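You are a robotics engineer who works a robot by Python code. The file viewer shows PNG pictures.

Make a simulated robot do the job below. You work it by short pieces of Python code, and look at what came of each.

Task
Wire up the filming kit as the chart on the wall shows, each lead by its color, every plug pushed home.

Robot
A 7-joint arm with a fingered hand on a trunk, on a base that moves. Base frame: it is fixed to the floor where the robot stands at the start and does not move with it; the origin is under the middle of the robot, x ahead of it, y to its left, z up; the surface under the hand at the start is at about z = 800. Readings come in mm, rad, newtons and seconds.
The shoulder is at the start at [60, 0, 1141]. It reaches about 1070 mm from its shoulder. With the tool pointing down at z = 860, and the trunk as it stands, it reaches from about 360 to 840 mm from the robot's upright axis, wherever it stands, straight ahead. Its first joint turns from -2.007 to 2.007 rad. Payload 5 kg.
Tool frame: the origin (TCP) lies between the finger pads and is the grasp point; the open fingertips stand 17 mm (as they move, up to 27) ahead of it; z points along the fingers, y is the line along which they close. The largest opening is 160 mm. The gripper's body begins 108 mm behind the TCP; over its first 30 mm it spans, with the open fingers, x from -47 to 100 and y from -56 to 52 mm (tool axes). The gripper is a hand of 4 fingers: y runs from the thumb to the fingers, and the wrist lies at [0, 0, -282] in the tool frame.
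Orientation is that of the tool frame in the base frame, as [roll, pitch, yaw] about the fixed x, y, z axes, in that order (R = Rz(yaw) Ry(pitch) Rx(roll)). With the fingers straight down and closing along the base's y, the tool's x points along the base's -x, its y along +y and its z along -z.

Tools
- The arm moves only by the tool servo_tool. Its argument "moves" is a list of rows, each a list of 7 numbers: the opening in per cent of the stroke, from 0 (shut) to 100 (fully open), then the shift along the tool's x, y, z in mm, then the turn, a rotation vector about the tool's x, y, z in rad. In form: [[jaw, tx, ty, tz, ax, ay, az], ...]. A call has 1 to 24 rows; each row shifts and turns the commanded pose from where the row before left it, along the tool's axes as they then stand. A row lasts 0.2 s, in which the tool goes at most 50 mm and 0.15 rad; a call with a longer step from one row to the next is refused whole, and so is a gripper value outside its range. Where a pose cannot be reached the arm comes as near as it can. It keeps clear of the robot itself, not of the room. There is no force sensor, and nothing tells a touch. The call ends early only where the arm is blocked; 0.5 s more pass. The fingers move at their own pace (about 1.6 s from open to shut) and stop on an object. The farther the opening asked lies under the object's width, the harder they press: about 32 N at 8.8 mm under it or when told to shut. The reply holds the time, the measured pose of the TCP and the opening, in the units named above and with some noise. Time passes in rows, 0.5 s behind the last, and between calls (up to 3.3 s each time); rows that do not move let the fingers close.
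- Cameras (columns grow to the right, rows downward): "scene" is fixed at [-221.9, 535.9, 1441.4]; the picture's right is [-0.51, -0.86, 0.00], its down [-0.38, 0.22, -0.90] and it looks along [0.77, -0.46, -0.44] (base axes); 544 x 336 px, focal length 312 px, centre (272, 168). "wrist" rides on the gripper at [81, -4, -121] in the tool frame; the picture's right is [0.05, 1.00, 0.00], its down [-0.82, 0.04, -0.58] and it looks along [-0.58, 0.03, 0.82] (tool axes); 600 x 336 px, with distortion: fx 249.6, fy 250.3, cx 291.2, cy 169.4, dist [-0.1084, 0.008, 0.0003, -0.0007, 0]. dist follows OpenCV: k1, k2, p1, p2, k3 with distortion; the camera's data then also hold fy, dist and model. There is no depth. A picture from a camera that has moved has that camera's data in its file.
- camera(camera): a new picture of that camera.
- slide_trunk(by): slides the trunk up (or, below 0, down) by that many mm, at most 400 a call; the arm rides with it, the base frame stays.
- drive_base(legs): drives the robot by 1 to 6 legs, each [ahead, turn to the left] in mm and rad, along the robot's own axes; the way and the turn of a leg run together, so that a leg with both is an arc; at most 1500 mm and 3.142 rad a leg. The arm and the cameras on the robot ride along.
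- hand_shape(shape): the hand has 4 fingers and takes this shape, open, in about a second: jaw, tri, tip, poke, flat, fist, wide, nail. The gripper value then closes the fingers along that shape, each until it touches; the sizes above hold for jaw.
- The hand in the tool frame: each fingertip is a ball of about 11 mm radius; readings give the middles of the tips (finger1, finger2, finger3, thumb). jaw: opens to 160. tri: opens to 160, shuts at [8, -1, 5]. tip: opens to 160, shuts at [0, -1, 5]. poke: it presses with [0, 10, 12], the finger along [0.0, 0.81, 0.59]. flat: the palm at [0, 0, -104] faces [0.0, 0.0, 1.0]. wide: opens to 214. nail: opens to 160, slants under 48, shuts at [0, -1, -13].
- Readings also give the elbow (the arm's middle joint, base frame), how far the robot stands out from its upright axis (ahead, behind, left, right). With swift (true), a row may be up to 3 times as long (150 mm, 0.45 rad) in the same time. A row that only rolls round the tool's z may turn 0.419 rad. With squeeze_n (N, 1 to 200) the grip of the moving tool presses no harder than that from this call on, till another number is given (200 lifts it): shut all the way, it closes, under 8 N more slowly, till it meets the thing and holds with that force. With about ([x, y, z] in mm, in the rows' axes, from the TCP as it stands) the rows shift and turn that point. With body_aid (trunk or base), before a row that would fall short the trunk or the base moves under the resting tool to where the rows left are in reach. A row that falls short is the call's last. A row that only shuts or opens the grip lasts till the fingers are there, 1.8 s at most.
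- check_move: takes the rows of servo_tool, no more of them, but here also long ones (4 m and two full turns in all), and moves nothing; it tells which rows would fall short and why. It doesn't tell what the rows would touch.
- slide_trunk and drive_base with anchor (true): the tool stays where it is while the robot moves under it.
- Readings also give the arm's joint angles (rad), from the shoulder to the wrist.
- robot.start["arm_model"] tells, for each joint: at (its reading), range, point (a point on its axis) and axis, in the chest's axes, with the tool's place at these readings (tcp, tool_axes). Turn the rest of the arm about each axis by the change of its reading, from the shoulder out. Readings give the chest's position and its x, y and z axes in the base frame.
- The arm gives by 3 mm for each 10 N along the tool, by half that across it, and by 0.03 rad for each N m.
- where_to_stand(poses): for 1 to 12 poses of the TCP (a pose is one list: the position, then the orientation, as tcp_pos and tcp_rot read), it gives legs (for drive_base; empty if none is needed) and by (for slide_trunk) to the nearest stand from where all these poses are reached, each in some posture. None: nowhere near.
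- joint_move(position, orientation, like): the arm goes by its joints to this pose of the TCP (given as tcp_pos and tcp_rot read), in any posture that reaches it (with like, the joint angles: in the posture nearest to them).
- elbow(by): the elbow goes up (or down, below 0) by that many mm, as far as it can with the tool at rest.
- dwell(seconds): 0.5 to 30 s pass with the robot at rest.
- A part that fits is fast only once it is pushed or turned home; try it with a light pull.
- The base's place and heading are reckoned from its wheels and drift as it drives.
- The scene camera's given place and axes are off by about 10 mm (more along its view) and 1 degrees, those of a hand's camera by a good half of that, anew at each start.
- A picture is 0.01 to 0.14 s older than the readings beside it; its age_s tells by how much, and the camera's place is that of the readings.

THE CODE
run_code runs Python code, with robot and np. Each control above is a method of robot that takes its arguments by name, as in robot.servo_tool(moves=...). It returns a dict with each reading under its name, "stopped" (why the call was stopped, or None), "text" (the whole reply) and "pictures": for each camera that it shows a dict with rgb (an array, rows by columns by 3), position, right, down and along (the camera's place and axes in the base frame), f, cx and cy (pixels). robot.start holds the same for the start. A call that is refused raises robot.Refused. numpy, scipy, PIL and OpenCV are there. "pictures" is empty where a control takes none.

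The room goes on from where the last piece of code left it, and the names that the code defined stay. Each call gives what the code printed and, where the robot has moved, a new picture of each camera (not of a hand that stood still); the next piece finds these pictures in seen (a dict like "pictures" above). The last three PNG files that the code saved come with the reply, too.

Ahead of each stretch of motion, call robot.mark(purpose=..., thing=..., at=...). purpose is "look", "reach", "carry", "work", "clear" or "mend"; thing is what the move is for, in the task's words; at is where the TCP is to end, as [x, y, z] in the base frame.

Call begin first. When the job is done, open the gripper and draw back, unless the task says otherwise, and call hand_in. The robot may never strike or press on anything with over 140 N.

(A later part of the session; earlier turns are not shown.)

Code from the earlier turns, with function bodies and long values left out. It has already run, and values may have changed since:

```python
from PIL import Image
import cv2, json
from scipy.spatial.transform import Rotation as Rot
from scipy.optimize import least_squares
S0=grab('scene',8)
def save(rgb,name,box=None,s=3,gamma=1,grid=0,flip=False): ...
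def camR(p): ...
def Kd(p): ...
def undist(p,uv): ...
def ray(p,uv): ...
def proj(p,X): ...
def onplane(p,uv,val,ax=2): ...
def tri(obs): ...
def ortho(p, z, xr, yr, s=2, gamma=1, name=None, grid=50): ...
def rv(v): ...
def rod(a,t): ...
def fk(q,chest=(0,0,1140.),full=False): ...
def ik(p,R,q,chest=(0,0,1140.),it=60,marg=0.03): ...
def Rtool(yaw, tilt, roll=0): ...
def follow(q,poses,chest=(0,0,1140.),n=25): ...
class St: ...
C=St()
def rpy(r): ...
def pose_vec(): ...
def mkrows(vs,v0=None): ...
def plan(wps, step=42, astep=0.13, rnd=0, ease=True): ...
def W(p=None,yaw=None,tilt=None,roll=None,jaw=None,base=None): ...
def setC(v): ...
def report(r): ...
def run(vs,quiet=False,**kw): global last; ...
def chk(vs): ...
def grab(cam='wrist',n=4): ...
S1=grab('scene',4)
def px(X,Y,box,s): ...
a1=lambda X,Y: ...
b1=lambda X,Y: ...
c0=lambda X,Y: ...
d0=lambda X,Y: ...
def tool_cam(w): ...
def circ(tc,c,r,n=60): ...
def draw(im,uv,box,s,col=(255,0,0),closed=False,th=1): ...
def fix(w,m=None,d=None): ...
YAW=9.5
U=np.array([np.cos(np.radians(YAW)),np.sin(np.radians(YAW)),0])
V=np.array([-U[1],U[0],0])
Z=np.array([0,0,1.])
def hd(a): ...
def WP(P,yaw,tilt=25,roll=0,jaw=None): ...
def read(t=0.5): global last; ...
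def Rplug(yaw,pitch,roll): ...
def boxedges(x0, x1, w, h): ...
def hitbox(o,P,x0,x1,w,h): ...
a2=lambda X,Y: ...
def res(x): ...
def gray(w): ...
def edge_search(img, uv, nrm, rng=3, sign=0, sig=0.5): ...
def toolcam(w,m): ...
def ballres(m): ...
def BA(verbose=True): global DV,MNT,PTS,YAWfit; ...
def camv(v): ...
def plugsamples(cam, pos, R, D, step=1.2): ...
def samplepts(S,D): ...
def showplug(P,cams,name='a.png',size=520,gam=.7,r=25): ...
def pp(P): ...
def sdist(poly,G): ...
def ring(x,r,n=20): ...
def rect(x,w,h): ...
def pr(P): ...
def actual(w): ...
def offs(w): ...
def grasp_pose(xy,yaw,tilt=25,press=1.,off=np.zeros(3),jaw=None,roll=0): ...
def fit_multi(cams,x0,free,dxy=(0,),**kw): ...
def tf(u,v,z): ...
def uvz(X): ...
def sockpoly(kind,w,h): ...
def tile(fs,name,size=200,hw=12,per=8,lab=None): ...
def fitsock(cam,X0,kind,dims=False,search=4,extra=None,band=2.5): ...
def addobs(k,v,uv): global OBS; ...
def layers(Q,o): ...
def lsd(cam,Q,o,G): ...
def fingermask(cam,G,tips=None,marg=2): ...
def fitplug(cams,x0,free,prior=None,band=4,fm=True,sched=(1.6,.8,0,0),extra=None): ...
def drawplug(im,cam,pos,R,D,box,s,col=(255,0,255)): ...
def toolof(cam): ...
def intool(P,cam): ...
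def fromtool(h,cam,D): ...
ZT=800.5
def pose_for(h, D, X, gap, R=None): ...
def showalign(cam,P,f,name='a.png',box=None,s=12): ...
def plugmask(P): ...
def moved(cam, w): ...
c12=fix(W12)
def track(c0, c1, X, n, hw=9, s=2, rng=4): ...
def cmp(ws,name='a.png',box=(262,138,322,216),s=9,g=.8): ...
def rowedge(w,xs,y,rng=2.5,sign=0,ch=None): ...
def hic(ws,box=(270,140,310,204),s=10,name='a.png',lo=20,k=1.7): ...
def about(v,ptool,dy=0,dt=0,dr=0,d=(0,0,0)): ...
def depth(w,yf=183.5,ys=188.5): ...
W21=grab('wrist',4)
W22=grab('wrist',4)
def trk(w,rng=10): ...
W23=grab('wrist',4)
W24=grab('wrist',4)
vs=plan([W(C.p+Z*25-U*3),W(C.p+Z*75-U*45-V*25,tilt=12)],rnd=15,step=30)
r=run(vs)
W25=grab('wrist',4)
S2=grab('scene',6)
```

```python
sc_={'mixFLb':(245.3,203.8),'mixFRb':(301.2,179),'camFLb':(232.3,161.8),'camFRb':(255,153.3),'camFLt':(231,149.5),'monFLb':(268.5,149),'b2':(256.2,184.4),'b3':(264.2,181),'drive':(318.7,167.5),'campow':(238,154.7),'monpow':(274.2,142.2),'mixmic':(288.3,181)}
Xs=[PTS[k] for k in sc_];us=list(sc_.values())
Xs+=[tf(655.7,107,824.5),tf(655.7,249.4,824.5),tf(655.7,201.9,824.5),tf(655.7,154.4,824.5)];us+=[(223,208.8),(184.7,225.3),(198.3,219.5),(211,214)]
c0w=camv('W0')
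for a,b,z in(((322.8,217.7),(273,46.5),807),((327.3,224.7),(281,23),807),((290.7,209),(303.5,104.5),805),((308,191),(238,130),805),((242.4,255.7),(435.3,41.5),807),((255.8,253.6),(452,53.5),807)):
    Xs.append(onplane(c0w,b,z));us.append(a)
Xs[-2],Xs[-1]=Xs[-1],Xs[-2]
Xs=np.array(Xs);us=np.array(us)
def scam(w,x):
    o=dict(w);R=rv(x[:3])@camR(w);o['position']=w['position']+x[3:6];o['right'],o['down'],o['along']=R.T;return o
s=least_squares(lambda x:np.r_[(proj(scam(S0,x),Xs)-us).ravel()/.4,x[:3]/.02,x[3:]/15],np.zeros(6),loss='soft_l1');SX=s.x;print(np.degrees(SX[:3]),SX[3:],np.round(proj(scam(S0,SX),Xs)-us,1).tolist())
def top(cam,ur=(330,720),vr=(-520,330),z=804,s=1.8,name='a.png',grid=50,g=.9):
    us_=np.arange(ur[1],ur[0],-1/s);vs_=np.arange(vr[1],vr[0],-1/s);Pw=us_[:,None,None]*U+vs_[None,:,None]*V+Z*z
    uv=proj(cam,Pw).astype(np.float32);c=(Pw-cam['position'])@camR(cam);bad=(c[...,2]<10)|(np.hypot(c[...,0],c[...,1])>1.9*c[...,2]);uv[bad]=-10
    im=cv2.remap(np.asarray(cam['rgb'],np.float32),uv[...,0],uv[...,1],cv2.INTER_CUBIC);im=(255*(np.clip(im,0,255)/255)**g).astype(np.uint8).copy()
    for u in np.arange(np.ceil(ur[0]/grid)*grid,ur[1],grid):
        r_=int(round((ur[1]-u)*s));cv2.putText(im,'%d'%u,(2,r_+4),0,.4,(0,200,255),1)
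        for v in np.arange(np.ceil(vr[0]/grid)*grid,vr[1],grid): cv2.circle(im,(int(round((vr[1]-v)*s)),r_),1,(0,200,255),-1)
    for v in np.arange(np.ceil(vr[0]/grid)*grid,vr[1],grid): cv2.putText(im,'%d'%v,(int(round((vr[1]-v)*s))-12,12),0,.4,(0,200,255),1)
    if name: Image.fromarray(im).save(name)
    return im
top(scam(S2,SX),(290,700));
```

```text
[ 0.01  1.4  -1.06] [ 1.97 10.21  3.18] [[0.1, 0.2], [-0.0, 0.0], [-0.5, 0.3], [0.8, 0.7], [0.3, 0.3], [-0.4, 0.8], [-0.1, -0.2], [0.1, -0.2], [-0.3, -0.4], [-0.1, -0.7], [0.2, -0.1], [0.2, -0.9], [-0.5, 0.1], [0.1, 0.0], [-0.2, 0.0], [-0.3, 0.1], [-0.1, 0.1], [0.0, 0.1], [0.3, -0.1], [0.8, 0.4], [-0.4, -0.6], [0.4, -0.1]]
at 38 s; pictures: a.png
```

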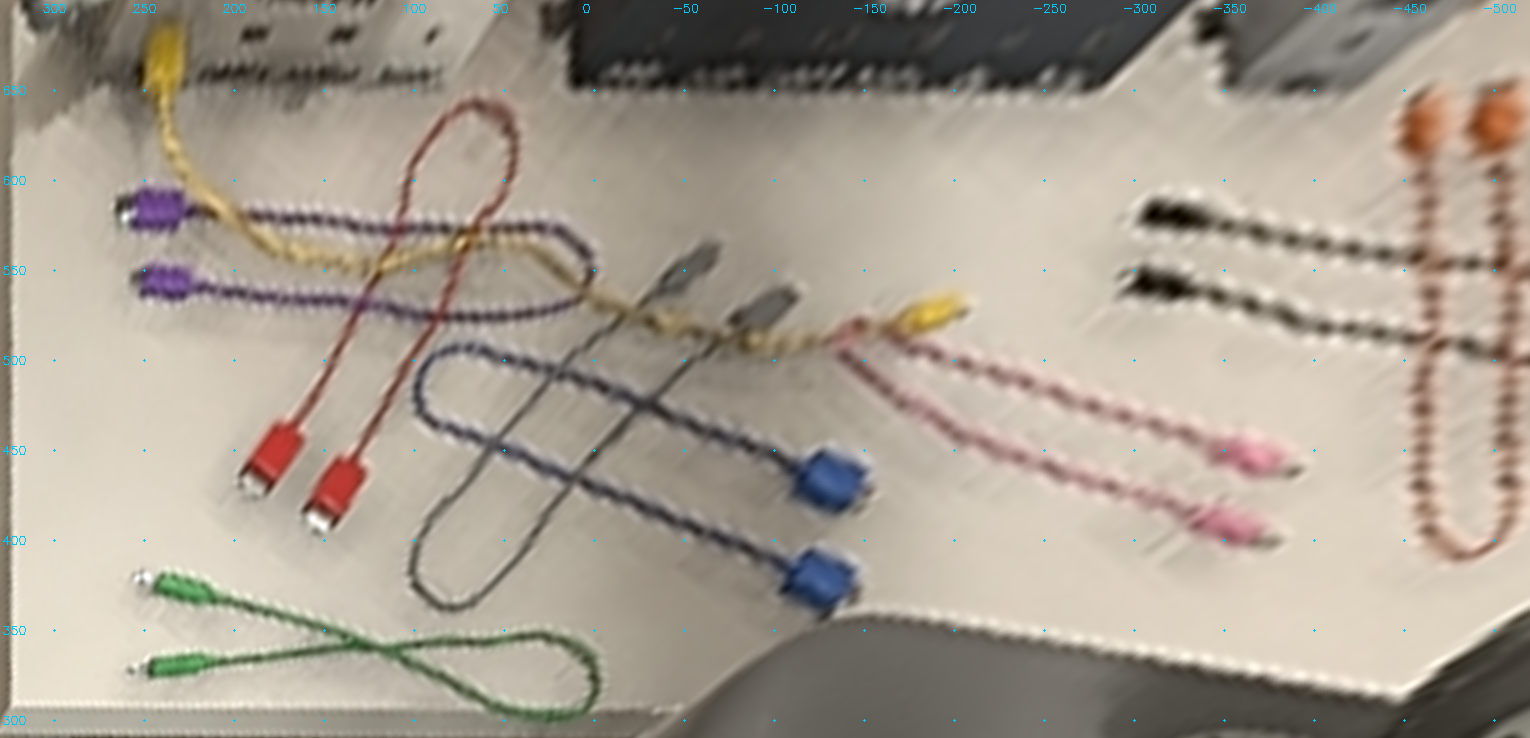

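```python
TH,PH=28.,6.
g=tf(524,-181,0)
w=W([g[0],g[1],ZT+5+45],-60,TH,PH,13.5)
vs=plan([W(tf(540,40,915),-20,20,3,13.5),W(w[:3]+[0,0,30]-hd(-60)*15,-58,TH,PH,13.5),w],rnd=80)
chk(vs)
robot.mark(purpose='reach',thing='yellow lead, small plug',at=list(w[:3].round()))
r=run(vs);print(r['fingertips'],r['joint angles'])
W26=grab('wrist',4);print(offs(W26))
save(W26['rgb'],'a.png',(200,0,400,150),7,.8);
top(fix(W26),(470,570),(-230,-90),804.5,8,'b.png',10);
```

```text
every row is in reach
fingertips at the last pose, as now bent (base frame): [[637.0, -2.0, 863.0], [564.0, -76.0, 864.0], [662.0, -48.0, 891.0], [520.0, -100.0, 861.0]]
t 41.0 tcp [548.8, -93.1, 851.6] err [ 2.11 -1.07  1.1 ] roterr(mrad) [-1. -1. -1.] w 21.5 stop None
[[30.0, 121.6, -12.2], [-0.8, 20.9, -12.4], [-29.9, 117.6, -9.1], [-0.4, -24.0, -12.8]] [-0.632, 0.653, -0.679, 2.269, -0.386, 0.047, -0.016]
(array([ 1.5 , -3.29,  0.59]), array([-1.2 ,  0.37,  1.06]))
at 41 s; pictures: scene, wrist, a.png, b.png
```

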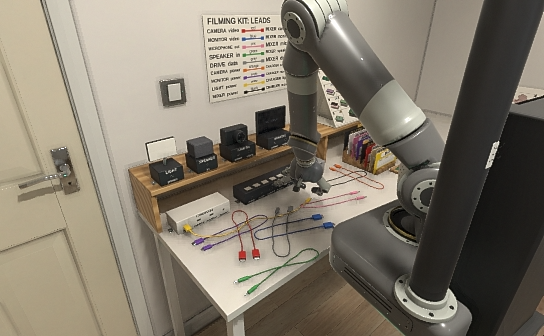

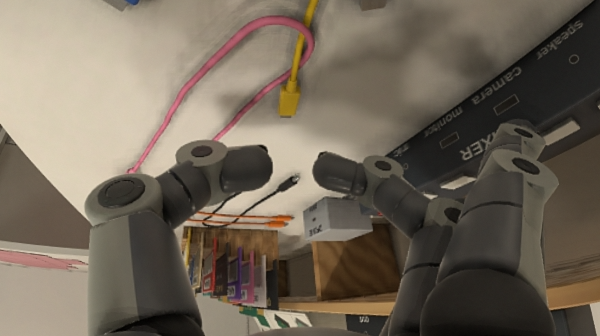

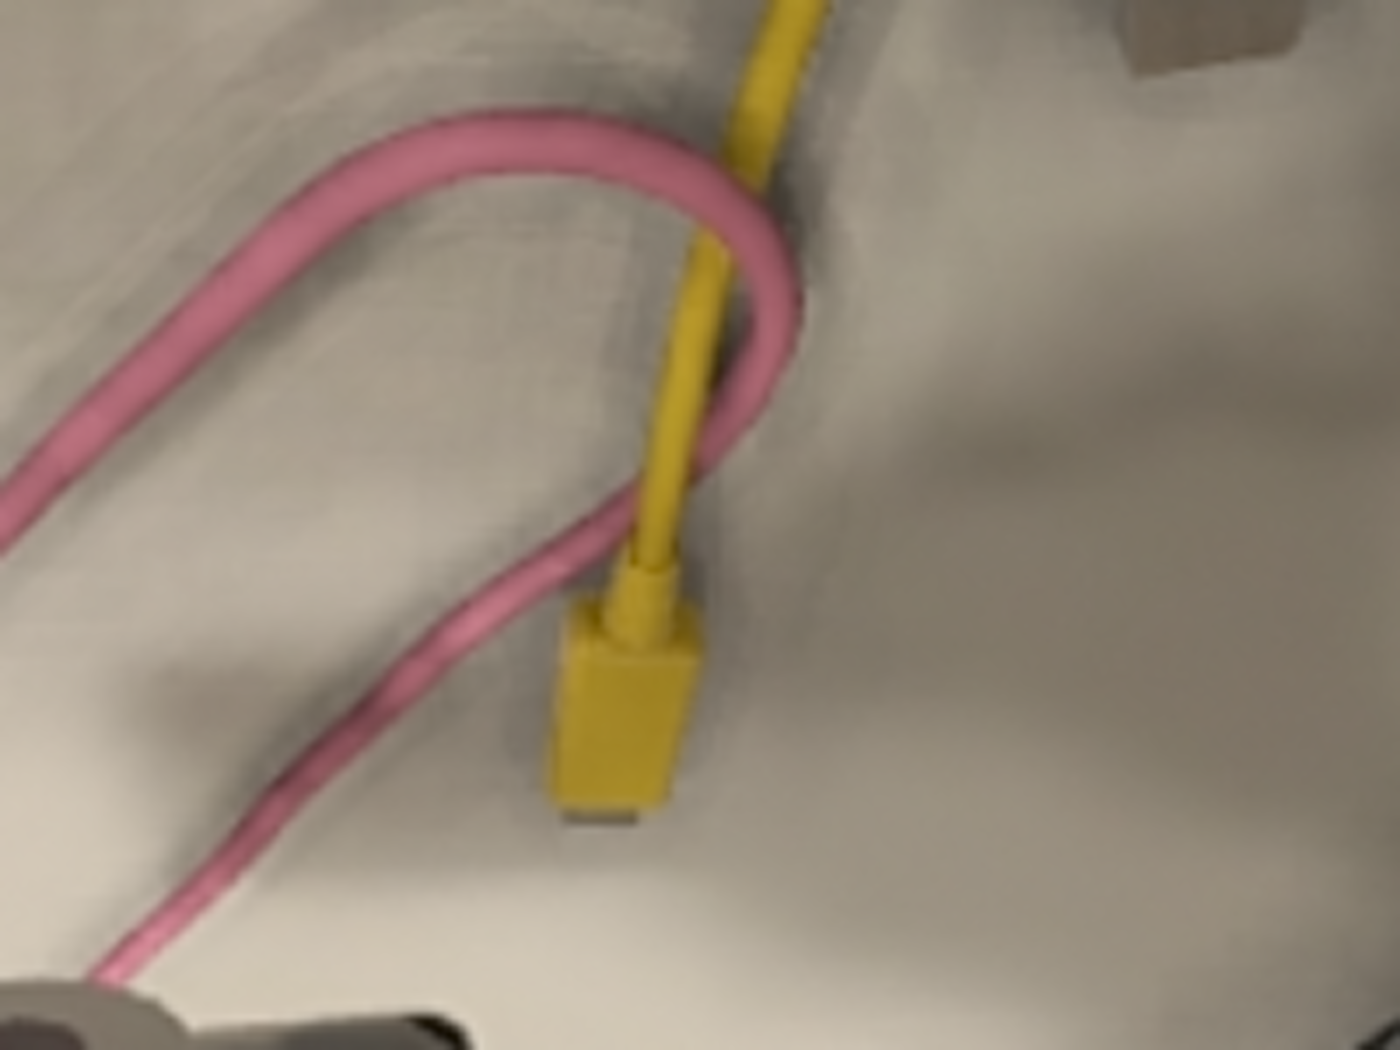

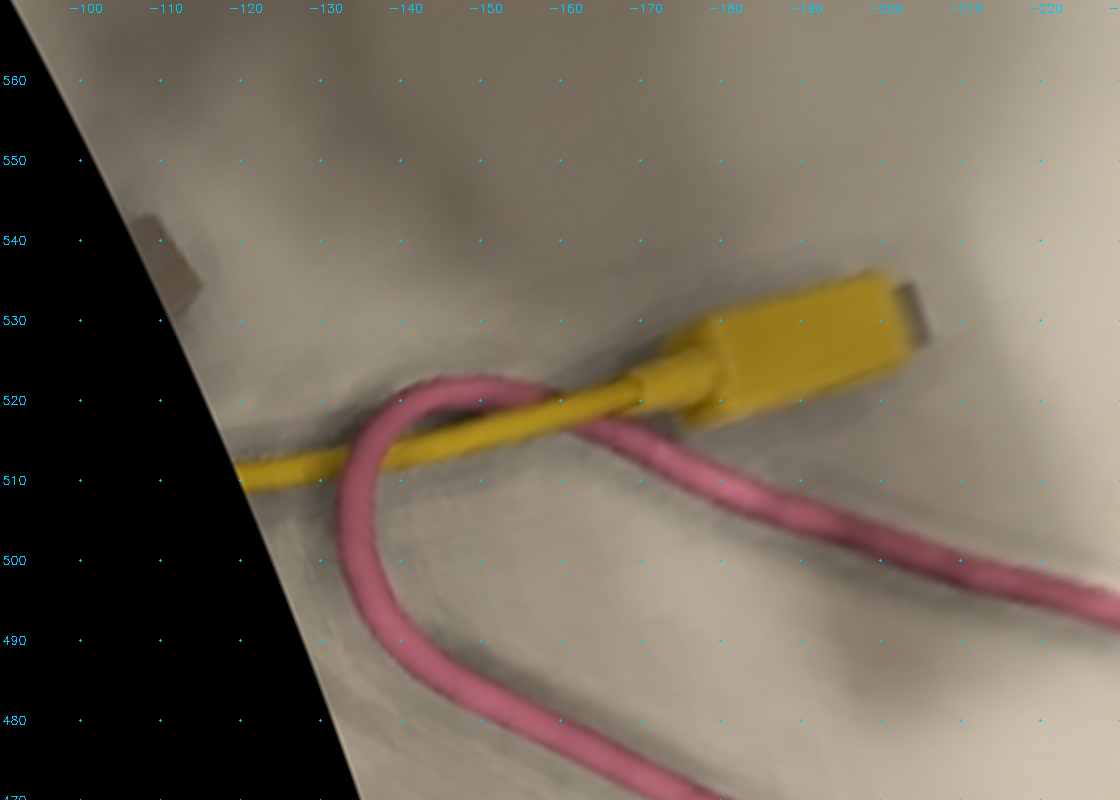

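```python
r=read();print(r['fingertips'])
scm=scam(S2,SX);S1c=scam(S1,SX);S0c=scam(S0,SX)
# upper faces from the first views
def front(cam,u,vr,zr,s=2,name=None,g=.7,grid=20):
    vs_=np.arange(vr[1],vr[0],-1/s);zs=np.arange(zr[1],zr[0],-1/s);Pw=U*u+vs_[None,:,None]*V+zs[:,None,None]*Z
    uv=proj(cam,Pw).astype(np.float32);c=(Pw-cam['position'])@camR(cam);uv[(c[...,2]<10)|(np.hypot(c[...,0],c[...,1])>1.9*c[...,2])]=-10
    im=cv2.remap(np.asarray(cam['rgb'],np.float32),uv[...,0],uv[...,1],cv2.INTER_CUBIC);im=(255*(np.clip(im,0,255)/255)**g).astype(np.uint8).copy()
    for z in np.arange(np.ceil(zr[0]/grid)*grid,zr[1],grid):
        r_=int(round((zr[1]-z)*s));cv2.putText(im,'%d'%z,(2,r_+4),0,.35,(0,200,255),1)
        for v in np.arange(np.ceil(vr[0]/grid)*grid,vr[1],grid): cv2.circle(im,(int(round((vr[1]-v)*s)),r_),1,(0,200,255),-1)
    for v in np.arange(np.ceil(vr[0]/grid/2)*grid*2,vr[1],grid*2): cv2.putText(im,'%d'%v,(int(round((vr[1]-v)*s))-12,12),0,.35,(0,200,255),1)
    if name: Image.fromarray(im).save(name)
    return im
Image.fromarray(np.vstack([front(c,706.7,(-460,330),(940,1130)) for c in(scm,camv('W1'))])).save('a.png')
print('lens',uvz(tri([(camv('W0'),d0(1240,790)),(S0c,(240,136))])[0]),'cam top front',uvz(tri([(camv('W0'),d0(1420,912)),(S0c,(225.5,131))])[0]),'screen',uvz(tri([(camv('W0'),d0(885,1103)),(S0c,(257,112))])[0]))
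for nm,uv in(('spk cube FL bottom',(194.3,157.3)),('spk cube FR bottom',(212.3,152)),('spk base FL top',(195.5,160.3)),('spk base FR top',(216.3,153.8))): print(nm,uvz(onplane(S0c,uv,1007.6)))
print('mic stem',uvz(onplane(S1c,(303.3,123.3),1007.6)))
top(camv('W0'),(380,480),(-400,-300),805,6,'b.png',10);
```

```text
[[30.0, 121.6, -12.2], [-0.8, 20.9, -12.4], [-29.9, 119.1, -9.9], [-0.4, -24.0, -12.8]]
lens [ 724.59  -27.48 1038.13] cam top front [ 747.04   18.34 1063.3 ] screen [ 755.11 -128.76 1102.  ]
spk cube FL bottom [ 733.09  152.89 1007.6 ]
spk cube FR bottom [ 732.16   85.34 1007.6 ]
spk base FL top [ 710.4   161.04 1007.6 ]
spk base FR top [ 710.93   82.83 1007.6 ]
mic stem [ 743.14 -372.91 1007.6 ]
at 41 s; pictures: scene, wrist, a.png, b.png
```

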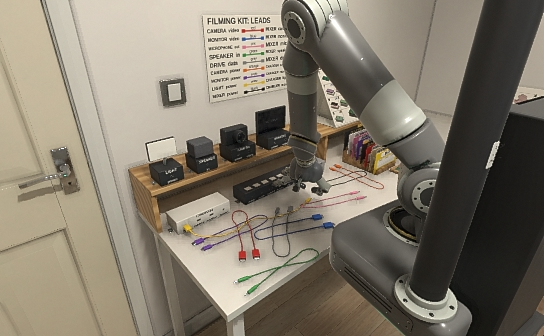

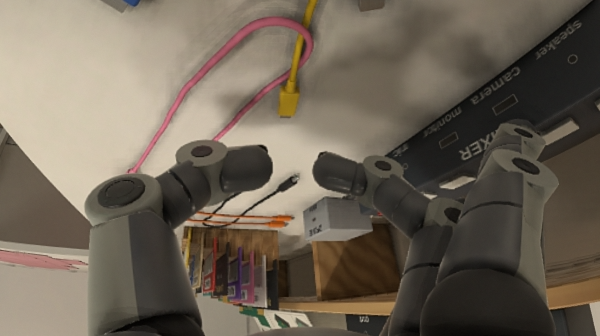

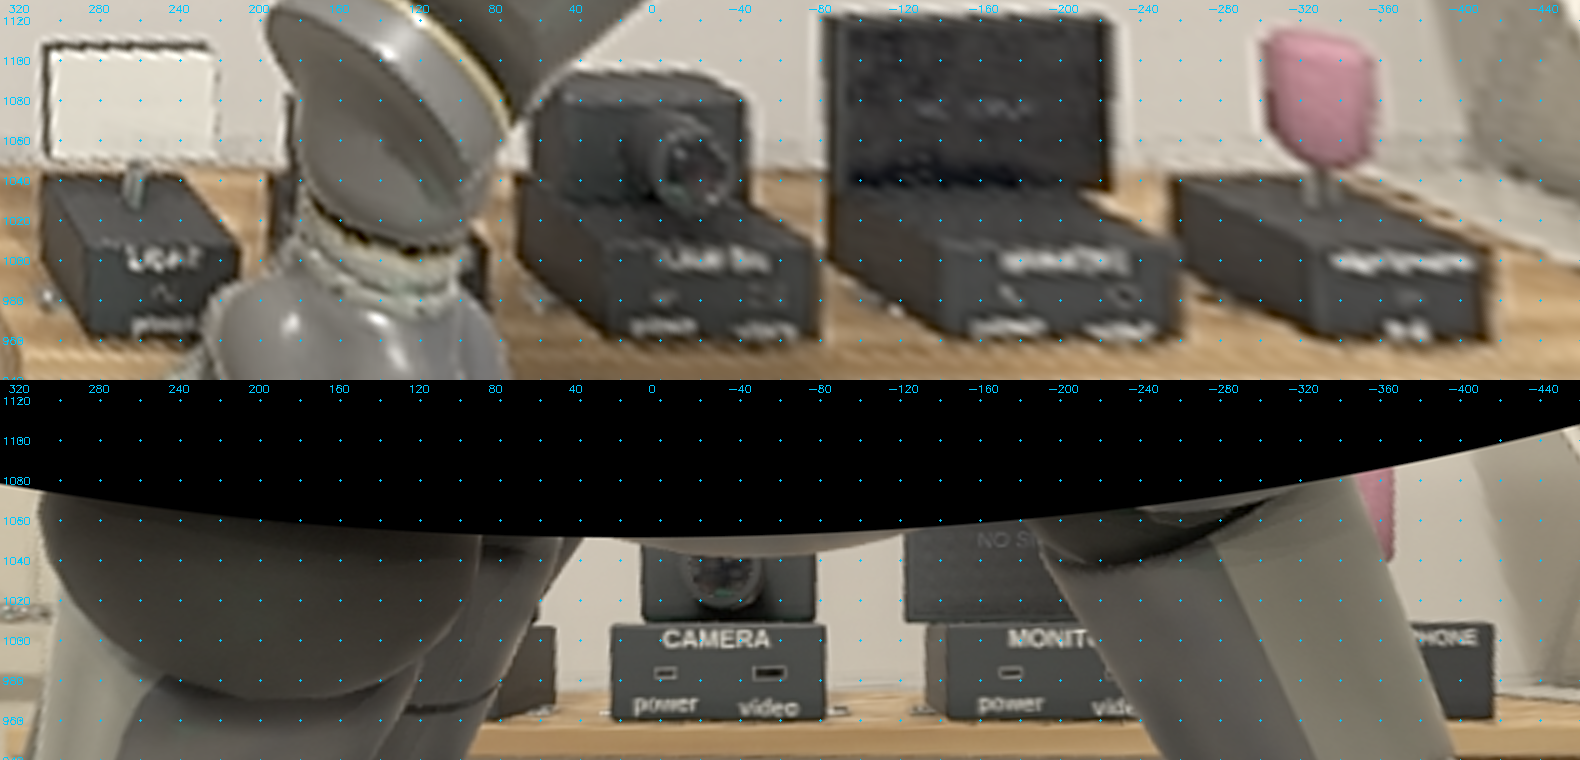

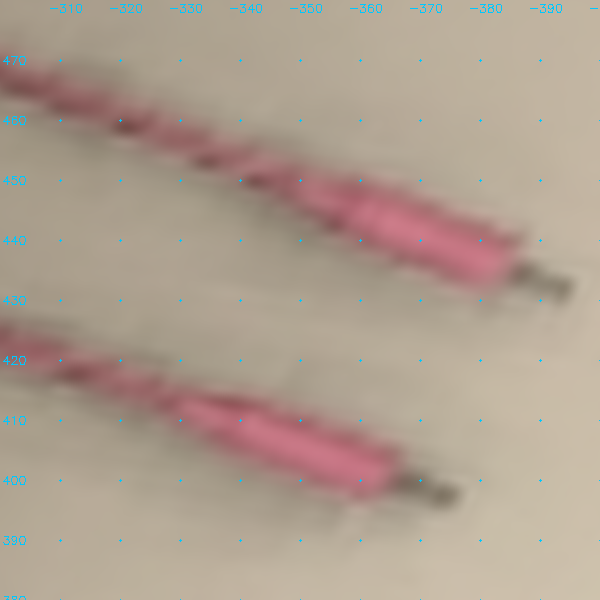

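```python
g=tf(407,-347,0)
w=W([g[0],g[1],ZT+3+32],-98.5,15,5,13.5)
vs=plan([W(w[:3]+[0,0,22]-hd(-98)*25,-95,17,5),w],rnd=40)
chk(vs)
robot.mark(purpose='reach',thing='pink lead, first plug',at=list(w[:3].round()))
r=run(vs);print(r['fingertips'],r['joint angles'])
W27=grab('wrist',4);print(offs(W27))
DJ=dict(L=26,W=9,H=9,l=12,w=3.5,h=3.5,round=1,rr=3.3)
def P0(u,v,yaw,D,z=None):
    X=tf(u,v,0);return dict(D,x=X[0],y=X[1],z=ZT+D['H']/2 if z is None else z,yaw=yaw+YAW,pitch=0,roll=0)
top(fix(W27),(370,470),(-410,-310),805,7,'b.png',10);
```

```text
every row is in reach
fingertips at the last pose, as now bent (base frame): [[584.0, -261.0, 851.0], [479.0, -275.0, 850.0], [571.0, -319.0, 864.0], [435.0, -268.0, 847.0]]
t 43.3 tcp [462.4, -275.3, 836.5] err [ 3.71 -0.23  1.  ] roterr(mrad) [-2. -2. -1.] w 21.5 stop None
[[30.0, 121.6, -12.2], [-0.8, 20.9, -12.4], [-29.9, 119.1, -9.9], [-0.4, -24.0, -12.8]] [0.148, 0.59, -0.37, 2.157, -0.162, 0.309, -0.281]
(array([ 5.17, -1.81,  1.76]), array([ 0.98, -2.1 , -0.3 ]))
at 43 s; pictures: scene, wrist, b.png
```

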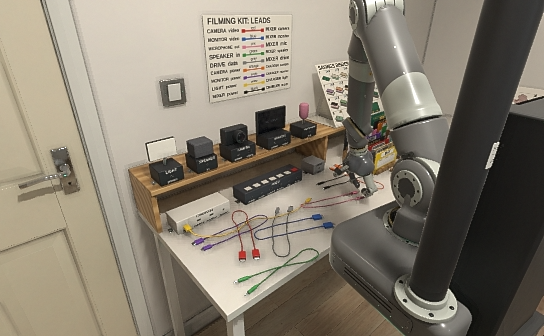

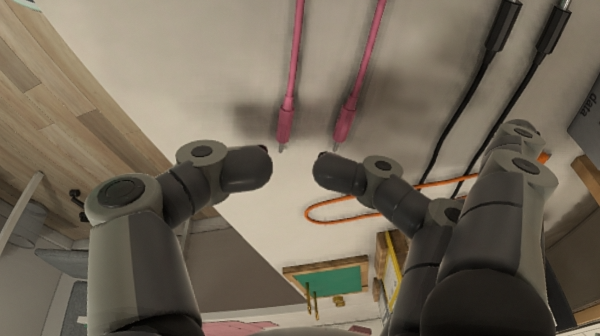

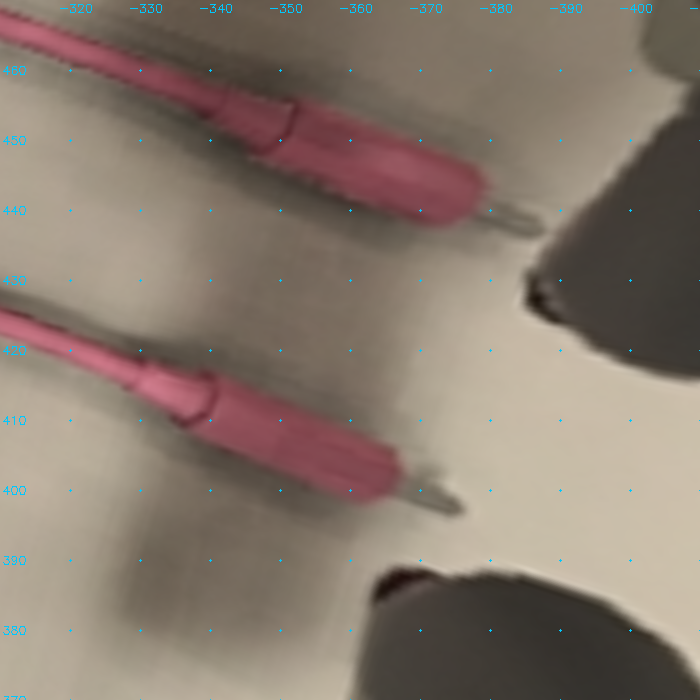

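```python
cam=fix(W27)
P=fitplug([cam],P0(402,-365,-111,DJ),['x','y','yaw','L','W','l','w'],sched=(1,.5,0,0));pp(P);showplug(P,[cam],'a.png',600,r=28);PK1=P
def grasp_for(P,w,back,tilt,roll,jaw,press=1.2,dyaw=0):
    # nail line centre goes `back` mm ahead of the body's rear end
    g=P['pos']-(P['L']-back)*P['R'][:,0];yaw=P['yaw']+dyaw;yaw+=360*round((C.yaw-yaw)/360);R=Rtool(yaw,tilt,roll)
    low=min((R@np.array([x,y,1.]))[2] for x in(-6,6) for y in(-14,12))
    p=np.r_[g[:2]-(R@[0,-1.2,-2])[:2],ZT-low-press];off=toolof(fix(w))[0]-w['cmd'][:3]
    return W(p-off,yaw,tilt,roll,jaw)
wg=grasp_for(P,W27,7.5,15,5,13.5);print(wg,pose_vec())
```

```text
{'L': 27.63, 'W': 9.01, 'H': 9.0, 'l': 12.93, 'w': 2.9, 'h': 3.5, 'round': 1.0, 'rr': 3.3, 'x': 456.86, 'y': -291.18, 'z': 805.0, 'yaw': -103.36, 'pitch': 0.0, 'roll': 0.0, 'rms': 0.56} {'x': 0.06, 'y': 0.17, 'yaw': 0.15, 'L': 0.19, 'W': 0.15, 'l': 0.26, 'w': 0.24}
[ 457.54 -270.6   801.27 -103.36   15.      5.     13.5 ] [ 458.69 -275.07  835.5   -98.5    15.      5.     13.5 ]
at 43 s; pictures: a.png
```

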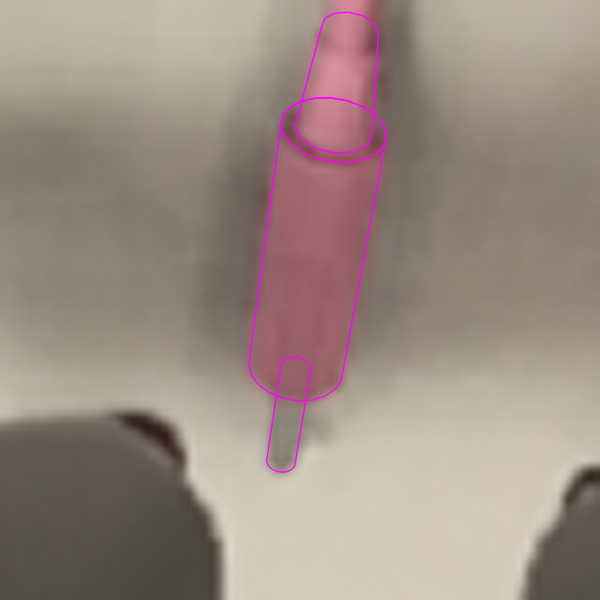

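```python
def descend(wg,thing):
    robot.mark(purpose='reach',thing=thing,at=list(wg[:3].round()))
    h=C.p[2]-wg[2];a=pose_vec();mid=wg.copy();mid[2]+=14
    vs=plan([mid],step=22,astep=.08,ease=False)+[W(wg[:3]+[0,0,4],base=wg),wg]
    r=run(vs);print(r['fingertips']);return grab('wrist',4)
Wa=descend(wg,'pink lead, first plug');print(offs(Wa))
r=run([W(jaw=0)],squeeze_n=10);print(r['fingertips'])
Wb=grab('wrist',4);print(offs(Wb))
cmp([Wa,Wb],box=(235,110,345,205),s=7,g=.7)
```

```text
t 44.4 tcp [458.4, -272.5, 802.3] err [ 0.86 -1.9   1.03] roterr(mrad) [ 3. -1. -1.] w 21.9 stop None
[[30.0, 121.6, -12.2], [-0.8, 20.9, -12.4], [-29.9, 119.1, -9.9], [0.5, -24.1, -14.2]]
(array([ 1.  , -2.82,  1.31]), array([ 1.8 , -0.89,  1.02]))
t 46.2 tcp [457.5, -271.4, 802.4] err [-0.04 -0.8   1.13] roterr(mrad) [ 2. -5.  2.] w 0.0 stop None
[[30.2, 117.8, -8.1], [0.6, 10.1, -10.9], [-29.9, 111.2, -4.5], [0.5, -14.9, -13.5]]
(array([ 2.61, -1.77,  2.59]), array([  0.22, -16.02,   0.77]))
at 46 s; pictures: scene, wrist, a.png
```

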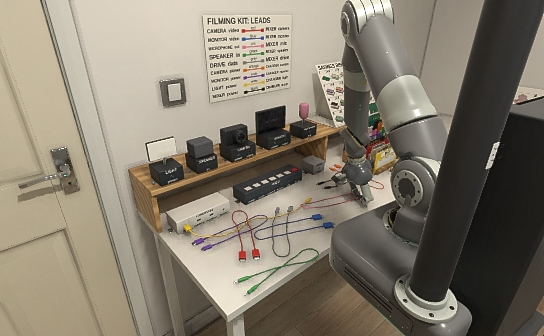

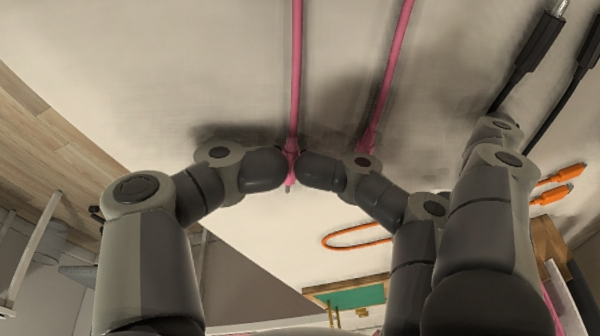

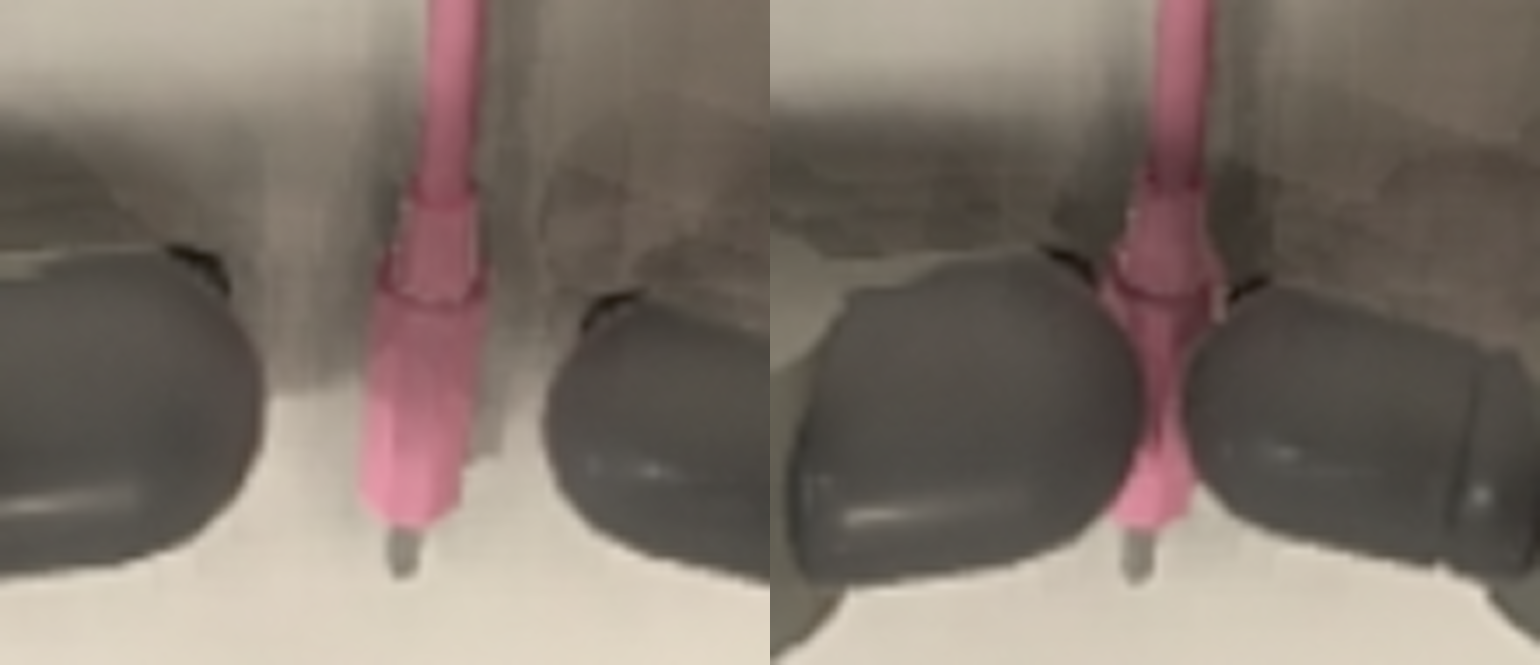

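```python
robot.mark(purpose='carry',thing='pink lead, first plug',at=list((C.p+[0,0,34]).round()))
r=run([W(C.p+[0,0,d]) for d in(6,14,22)]);print(r['fingertips']);Wc=grab('wrist',3)
r=run([W(C.p+[0,0,d]) for d in(6,12)],squeeze_n=200);print(r['fingertips'])
Wd=grab('wrist',4);print(offs(Wd))
cmp([Wb,Wc,Wd],box=(255,115,325,205),s=7.5,g=.7)
```

```text
t 47.6 tcp [457.7, -271.7, 824.1] err [ 0.16 -1.1   0.83] roterr(mrad) [-0. -3.  5.] w 0.0 stop None
[[29.6, 105.6, -1.0], [0.6, 10.1, -10.9], [-30.1, 106.2, 0.2], [0.5, -14.9, -13.5]]
t 48.6 tcp [457.1, -269.9, 835.9] err [-0.44  0.7   0.63] roterr(mrad) [-0. -3.  5.] w 0.0 stop None
[[30.4, 103.1, 1.5], [0.6, 10.1, -10.9], [-29.7, 96.6, 3.5], [0.5, -14.9, -13.5]]
(array([ 0.86, -0.96,  1.05]), array([ 1.39, -0.96,  1.48]))
at 49 s; pictures: scene, wrist, a.png
```

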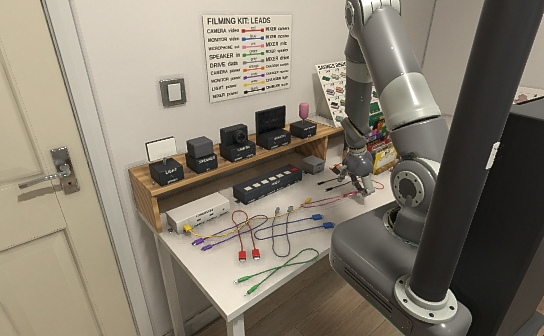

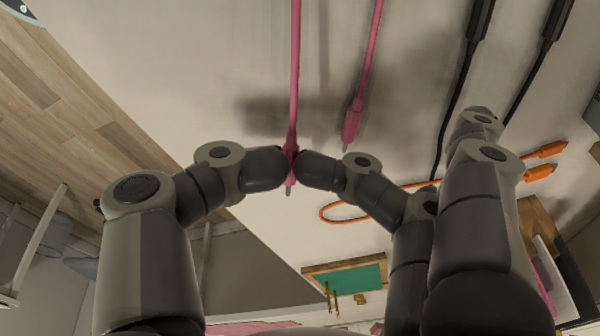

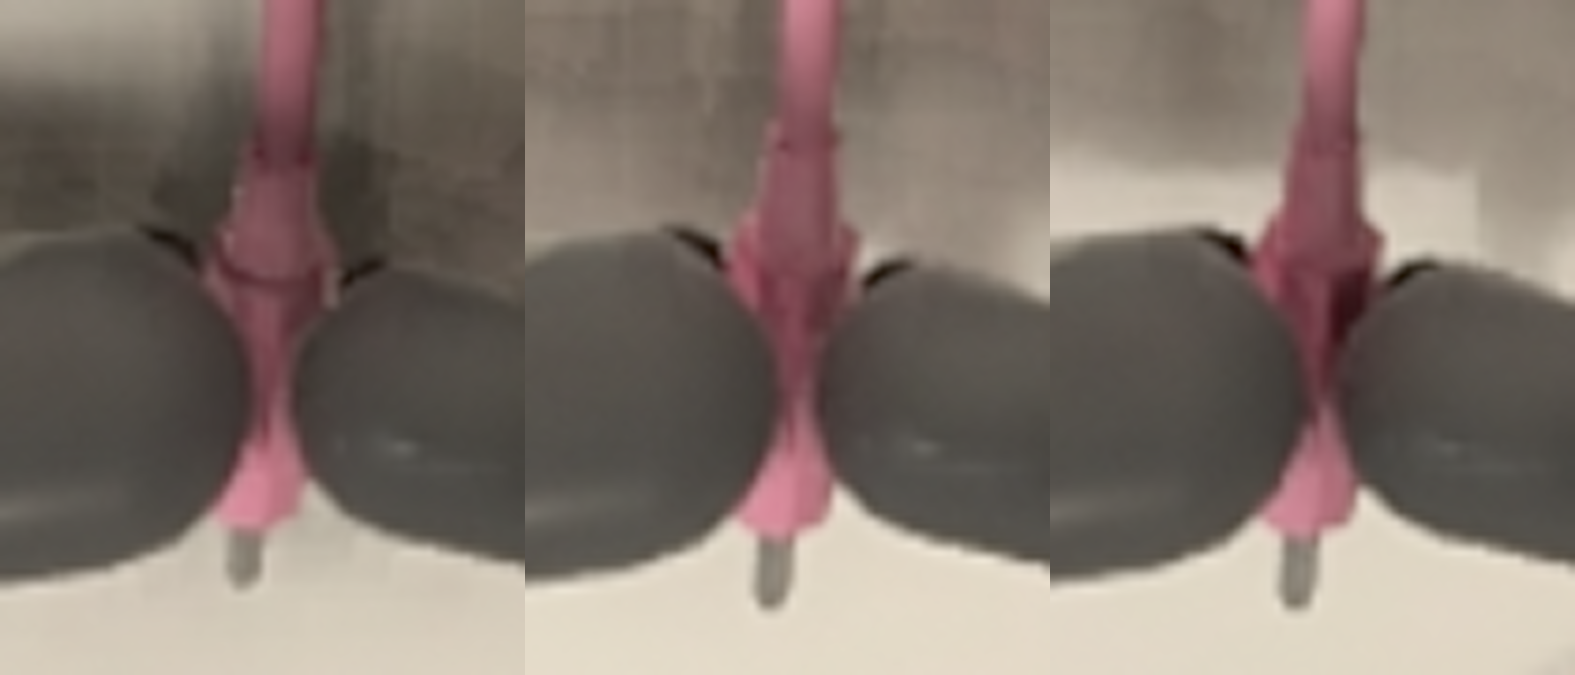

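```python
DJ=dict(L=27.6,W=9,H=9,l=13,w=3.3,h=3.3,round=1,rr=3.3)
def axis_z(P,cam,x=2.):
    p,R=intool(P,cam);t=(x-p[0])/R[0,0];return (p+t*R[:,0])[2]
def fit_hand(w,P0_,zref,sz=.3,free=('x','y','z','yaw','pitch'),sched=(1,.5,0,0),extra=None,rollsd=1.5):
    cam=w if 'all' not in w else fix(w)
    def prior(Q):
        Q=dict(Q);Q['pos'],Q['R']=pr(Q);return [(axis_z(Q,cam)-zref)/sz*3,(Q['roll']-P0_['roll'])/rollsd]
    P=fitplug([cam],P0_,list(free),prior=prior,sched=sched,extra=extra);return P,intool(P,cam)
def hdesc(h,D):
    R=np.diag([-1.,1,-1])@h[1];y,p,r=Rot.from_matrix(R).as_euler('ZYX',degrees=True);print('front',h[0],'tip',h[0]+h[1][:,0]*D['l'],'rel yaw %.1f pitch %.1f roll %.1f'%(y,-p,r))
ca=fix(Wa);Pa=fitplug([ca],dict(PK1,**DJ),['x','y','z','yaw'],sched=(1.6,.8,0,0),prior=lambda Q:[(Q['z']-805)/.2]);pp(Pa);ha=intool(Pa,ca);hdesc(ha,DJ);print(axis_z(Pa,ca))
cb=fix(Wb);Pb,hb=fit_hand(Wb,fromtool((ha[0]+[0,-1.2,0],ha[1]),cb,DJ),axis_z(Pa,ca));pp(Pb);hdesc(hb,DJ)
cd=fix(Wd);Q=fromtool(hb,cd,DJ);Q['pitch']+=4;Q['z']+=1.5
Pd,hd_=fit_hand(Wd,Q,axis_z(Pa,ca)+.4);pp(Pd);hdesc(hd_,DJ)
def show3(L,name='a.png',size=520,r=28):
    ims=[]
    for P,c in L: showplug(P,[c],'/tmp/t.png',size,r=r);ims.append(np.array(Image.open('/tmp/t.png')))
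    Image.fromarray(np.hstack(ims)).save(name)
show3([(Pa,ca),(Pb,cb),(Pd,cd)])
```

```text
{'L': 27.6, 'W': 9.0, 'H': 9.0, 'l': 13.0, 'w': 3.3, 'h': 3.3, 'round': 1.0, 'rr': 3.3, 'x': 455.7, 'y': -291.76, 'z': 804.71, 'yaw': -102.87, 'pitch': 0.0, 'roll': 0.0, 'rms': 1.12} {'x': 0.05, 'y': 0.21, 'z': 0.17, 'yaw': 0.13}
front [-18.4    1.64   2.83] tip [-30.96   1.74   6.18] rel yaw 0.5 pitch -14.9 roll -4.9
-2.6094662276424088
{'L': 27.6, 'W': 9.0, 'H': 9.0, 'l': 13.0, 'w': 3.3, 'h': 3.3, 'round': 1.0, 'rr': 3.3, 'x': 455.4, 'y': -294.69, 'z': 802.17, 'yaw': -96.93, 'pitch': -7.74, 'roll': 0.87, 'rms': 0.96} {'x': 0.17, 'y': 0.21, 'z': 0.18, 'yaw': 0.42, 'pitch': 0.31}
front [-21.62   0.35   7.49] tip [-33.51   1.6   12.59] rel yaw 6.0 pitch -23.1 roll -3.5
{'L': 27.6, 'W': 9.0, 'H': 9.0, 'l': 13.0, 'w': 3.3, 'h': 3.3, 'round': 1.0, 'rr': 3.3, 'x': 451.77, 'y': -293.29, 'z': 836.01, 'yaw': -102.28, 'pitch': -4.06, 'roll': -0.01, 'rms': 1.18} {'x': 0.06, 'y': 0.16, 'z': 0.13, 'yaw': 0.14, 'pitch': 0.22}
front [-21.86  -1.48   6.01] tip [-34.15  -1.33  10.25] rel yaw 0.7 pitch -19.0 roll -4.9
at 49 s; pictures: t.png, a.png
```

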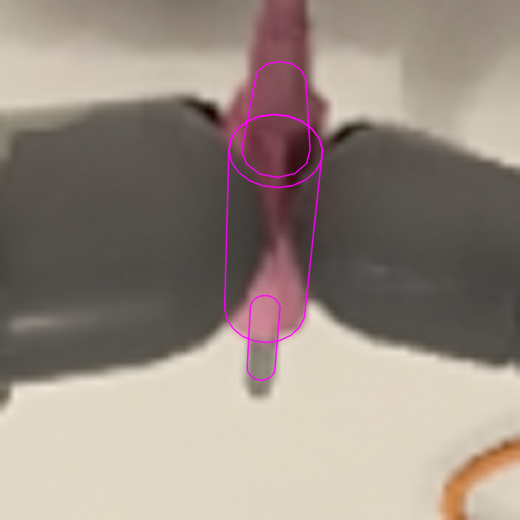

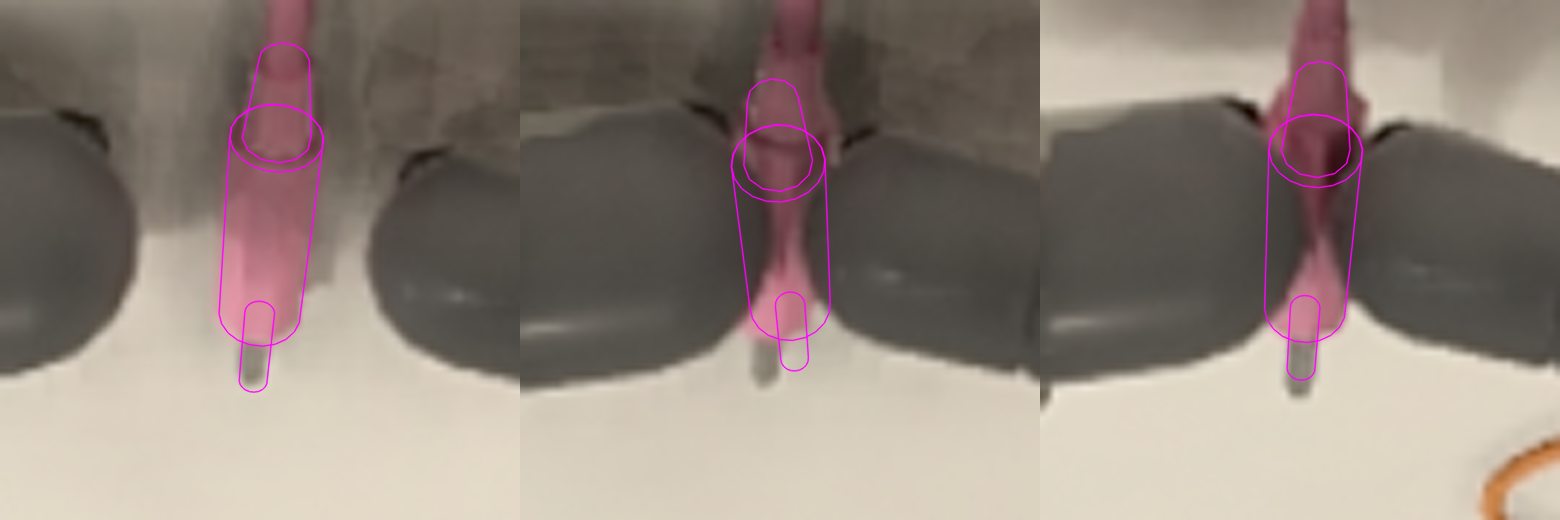

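```python
import os
def show3(L,name='a.png',size=520,r=28):
    ims=[]
    for P,cam in L:
        cen=P['pos']-8*P['R'][:,0];c=proj(cam,cen);hw=int(r*250/np.linalg.norm(cen-cam['position']));box=(int(c[0])-hw,int(c[1])-hw,int(c[0])+hw,int(c[1])+hw);sc=size/2/hw
        im=save(cam['rgb'],None,box,sc,.7);drawplug(im,cam,P['pos'],P['R'],P,box,sc);ims.append(cv2.resize(im,(size,size)))
    Image.fromarray(np.hstack(ims)).save(name)
ZB=(270,125,310,205);ZS=12
def zoom(ws,box=ZB,s=ZS,name='a.png',g=.65):
    global ZB_,ZS_;ZB_,ZS_=box,s
    Image.fromarray(np.hstack([save(w['rgb'],None,box,s,g) for w in ws])).save(name)
def zp(X,Y): return px(X%((ZB_[2]-ZB_[0])*ZS_),Y,ZB_,ZS_)
zoom([Wa,Wb,Wd])
```

```text
at 49 s; pictures: a.png
```

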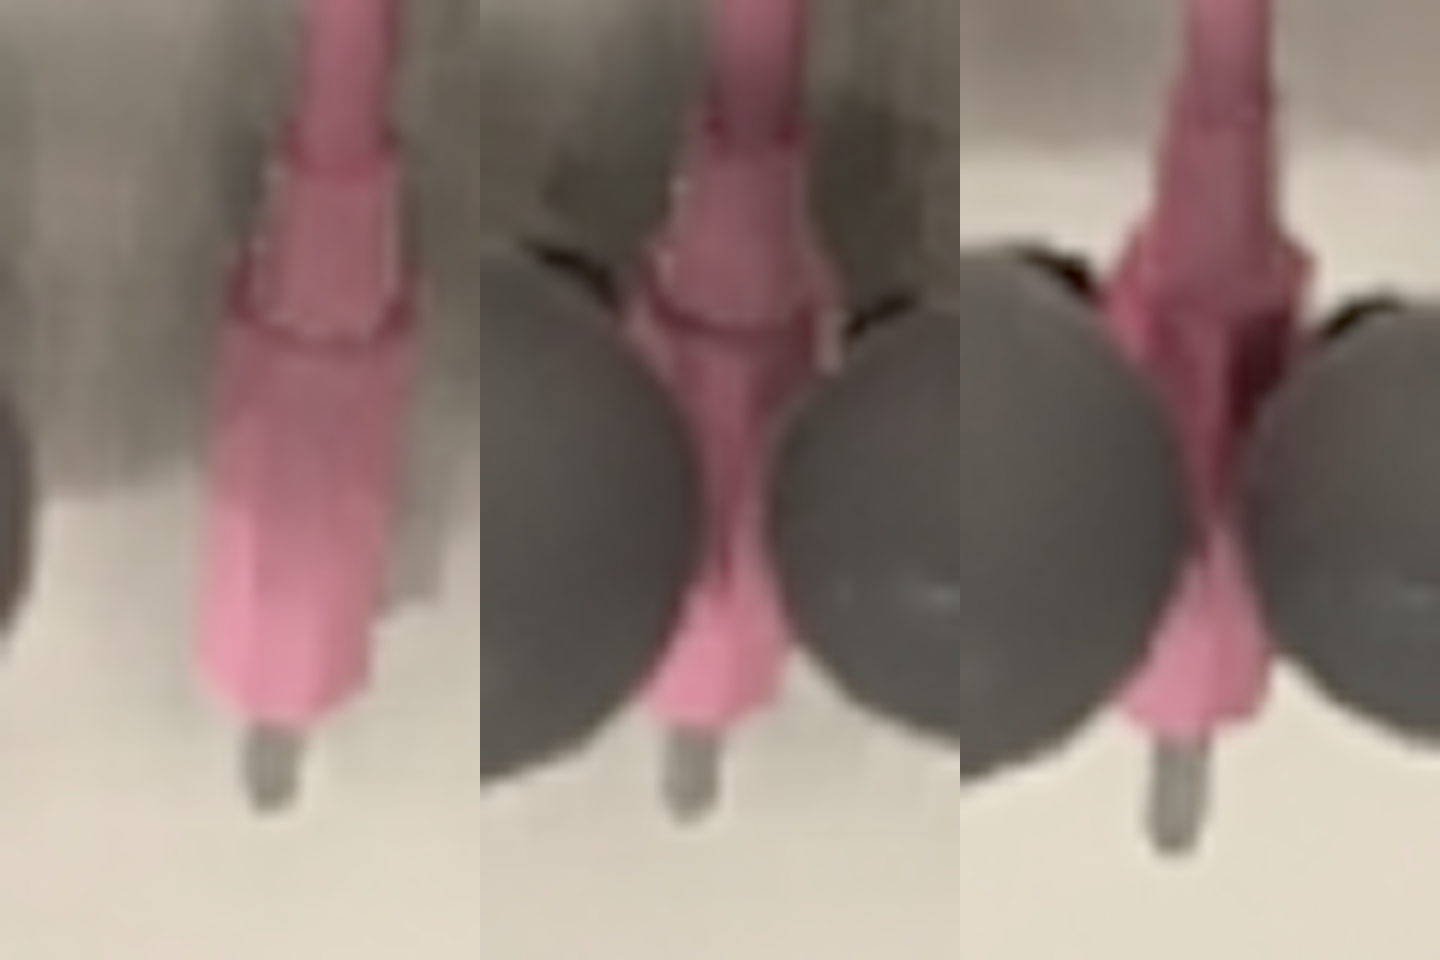

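```python
def feat(D,k):
    L,Wd,H,l,w,h=[D[x] for x in 'L W H l w h'.split()];e=.3*D.get('r',0)
    return {'tip':(l,0,h/2),'front':(-e,0,H/2-e),'rear':(-L+e,0,H/2-e),'rel':(-L-D.get('lr',10),0,2.4),'rearb':(-L+e,0,-H/2+e),
     'tipR':(l,-w/2,h/2),'tipL':(l,w/2,h/2),'frR':(-e,-Wd/2+e,H/2-e),'frL':(-e,Wd/2-e,H/2-e),'reR':(-L+e,-Wd/2+e,H/2-e),'reL':(-L+e,Wd/2-e,H/2-e),'rbR':(-L+e,-Wd/2+e,-H/2+e),'rbL':(-L+e,Wd/2-e,-H/2+e)}[k]
def solve_pts(cam,Q0,picks,free,prior=None,sig=.25):
    P={k:v for k,v in Q0.items() if np.isscalar(v)};P.setdefault('lr',10.)
    def res(x):
        Q=dict(P);Q.update(zip(free,x));pos,R=pr(Q);Q['pos'],Q['R']=pos,R
        if Q.get('round'):
            o=R.T@(cam['position']-pos);R=R@rv([np.arctan2(-o[1],o[2]),0,0])
        r=np.concatenate([proj(cam,pos+R@np.array(feat(Q,k)))-uv for k,uv in picks.items()])/sig
        return np.r_[r,prior(Q)] if prior else r
    s=least_squares(res,[P[k] for k in free]);P.update(zip(free,s.x));P['pos'],P['R']=pr(P);P['sd']=dict(zip(free,np.round(np.sqrt(np.diag(np.linalg.pinv(s.jac.T@s.jac))),2).tolist()));P['rms']=np.sqrt(np.mean(s.fun**2))*sig
    return P
def dims(P): return {k:float(P[k]) for k in('L','W','H','l','w','h','r','round','rr','lr') if k in P}
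Pa=solve_pts(ca,dict(Pa,z=805),dict(tip=zp(267,815),front=zp(277,724),rear=zp(322,350),rel=zp(338,178)),['x','y','yaw','L','l','lr']);pp(Pa);DJ=dims(Pa);zr=axis_z(Pa,ca);print(zr);hdesc(intool(Pa,ca),DJ)
Pb=solve_pts(cb,Pa,dict(tip=zp(688,825),front=zp(697,729),rear=zp(735,335),rel=zp(753,152)),['x','y','z','yaw','pitch'],prior=lambda Q:[(axis_z(Q,cb)-zr)/.5]);pp(Pb);hdesc(intool(Pb,cb),DJ)
Pd=solve_pts(cd,fromtool(intool(Pb,cb),cd,DJ),dict(tip=zp(1170,857),front=zp(1180,738),rear=zp(1218,318),rel=zp(1226,125)),['x','y','z','yaw','pitch'],prior=lambda Q:[(axis_z(Q,cd)-zr-.3)/.5]);pp(Pd);hin=intool(Pd,cd);hdesc(hin,DJ)
```

```text
{'L': 28.2, 'W': 9.0, 'H': 9.0, 'l': 12.41, 'w': 3.3, 'h': 3.3, 'round': 1.0, 'rr': 3.3, 'x': 455.72, 'y': -290.79, 'z': 805.0, 'yaw': -103.5, 'pitch': 0.0, 'roll': 0.0, 'rms': 0.07, 'lr': 8.53} {'x': 0.1, 'y': 0.26, 'yaw': 0.22, 'L': 0.33, 'l': 0.39, 'lr': 0.26}
-2.91060628206369
front [-17.56   1.47   2.28] tip [-29.55   1.43   5.47] rel yaw -0.2 pitch -14.9 roll -5.1
{'L': 28.2, 'W': 9.0, 'H': 9.0, 'l': 12.41, 'w': 3.3, 'h': 3.3, 'round': 1.0, 'rr': 3.3, 'x': 454.18, 'y': -288.47, 'z': 806.88, 'yaw': -104.14, 'pitch': 2.14, 'roll': 0.0, 'rms': 0.15, 'lr': 8.53} {'x': 0.11, 'y': 0.52, 'z': 0.39, 'yaw': 0.22, 'pitch': 0.36}
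front [-17.3   -1.78   1.24] tip [-29.41  -1.9    3.94] rel yaw -0.6 pitch -12.6 roll -6.0
{'L': 28.2, 'W': 9.0, 'H': 9.0, 'l': 12.41, 'w': 3.3, 'h': 3.3, 'round': 1.0, 'rr': 3.3, 'lr': 8.53, 'x': 452.5, 'y': -287.64, 'z': 840.54, 'yaw': -103.9, 'pitch': 6.62, 'roll': -0.85, 'rms': 0.25} {'x': 0.11, 'y': 0.48, 'z': 0.36, 'yaw': 0.22, 'pitch': 0.38}
front [-17.56  -1.67   0.14] tip [-29.84  -1.67   1.92] rel yaw -0.0 pitch -8.3 roll -5.9
at 49 s; pictures: none, as the robot has not moved
```

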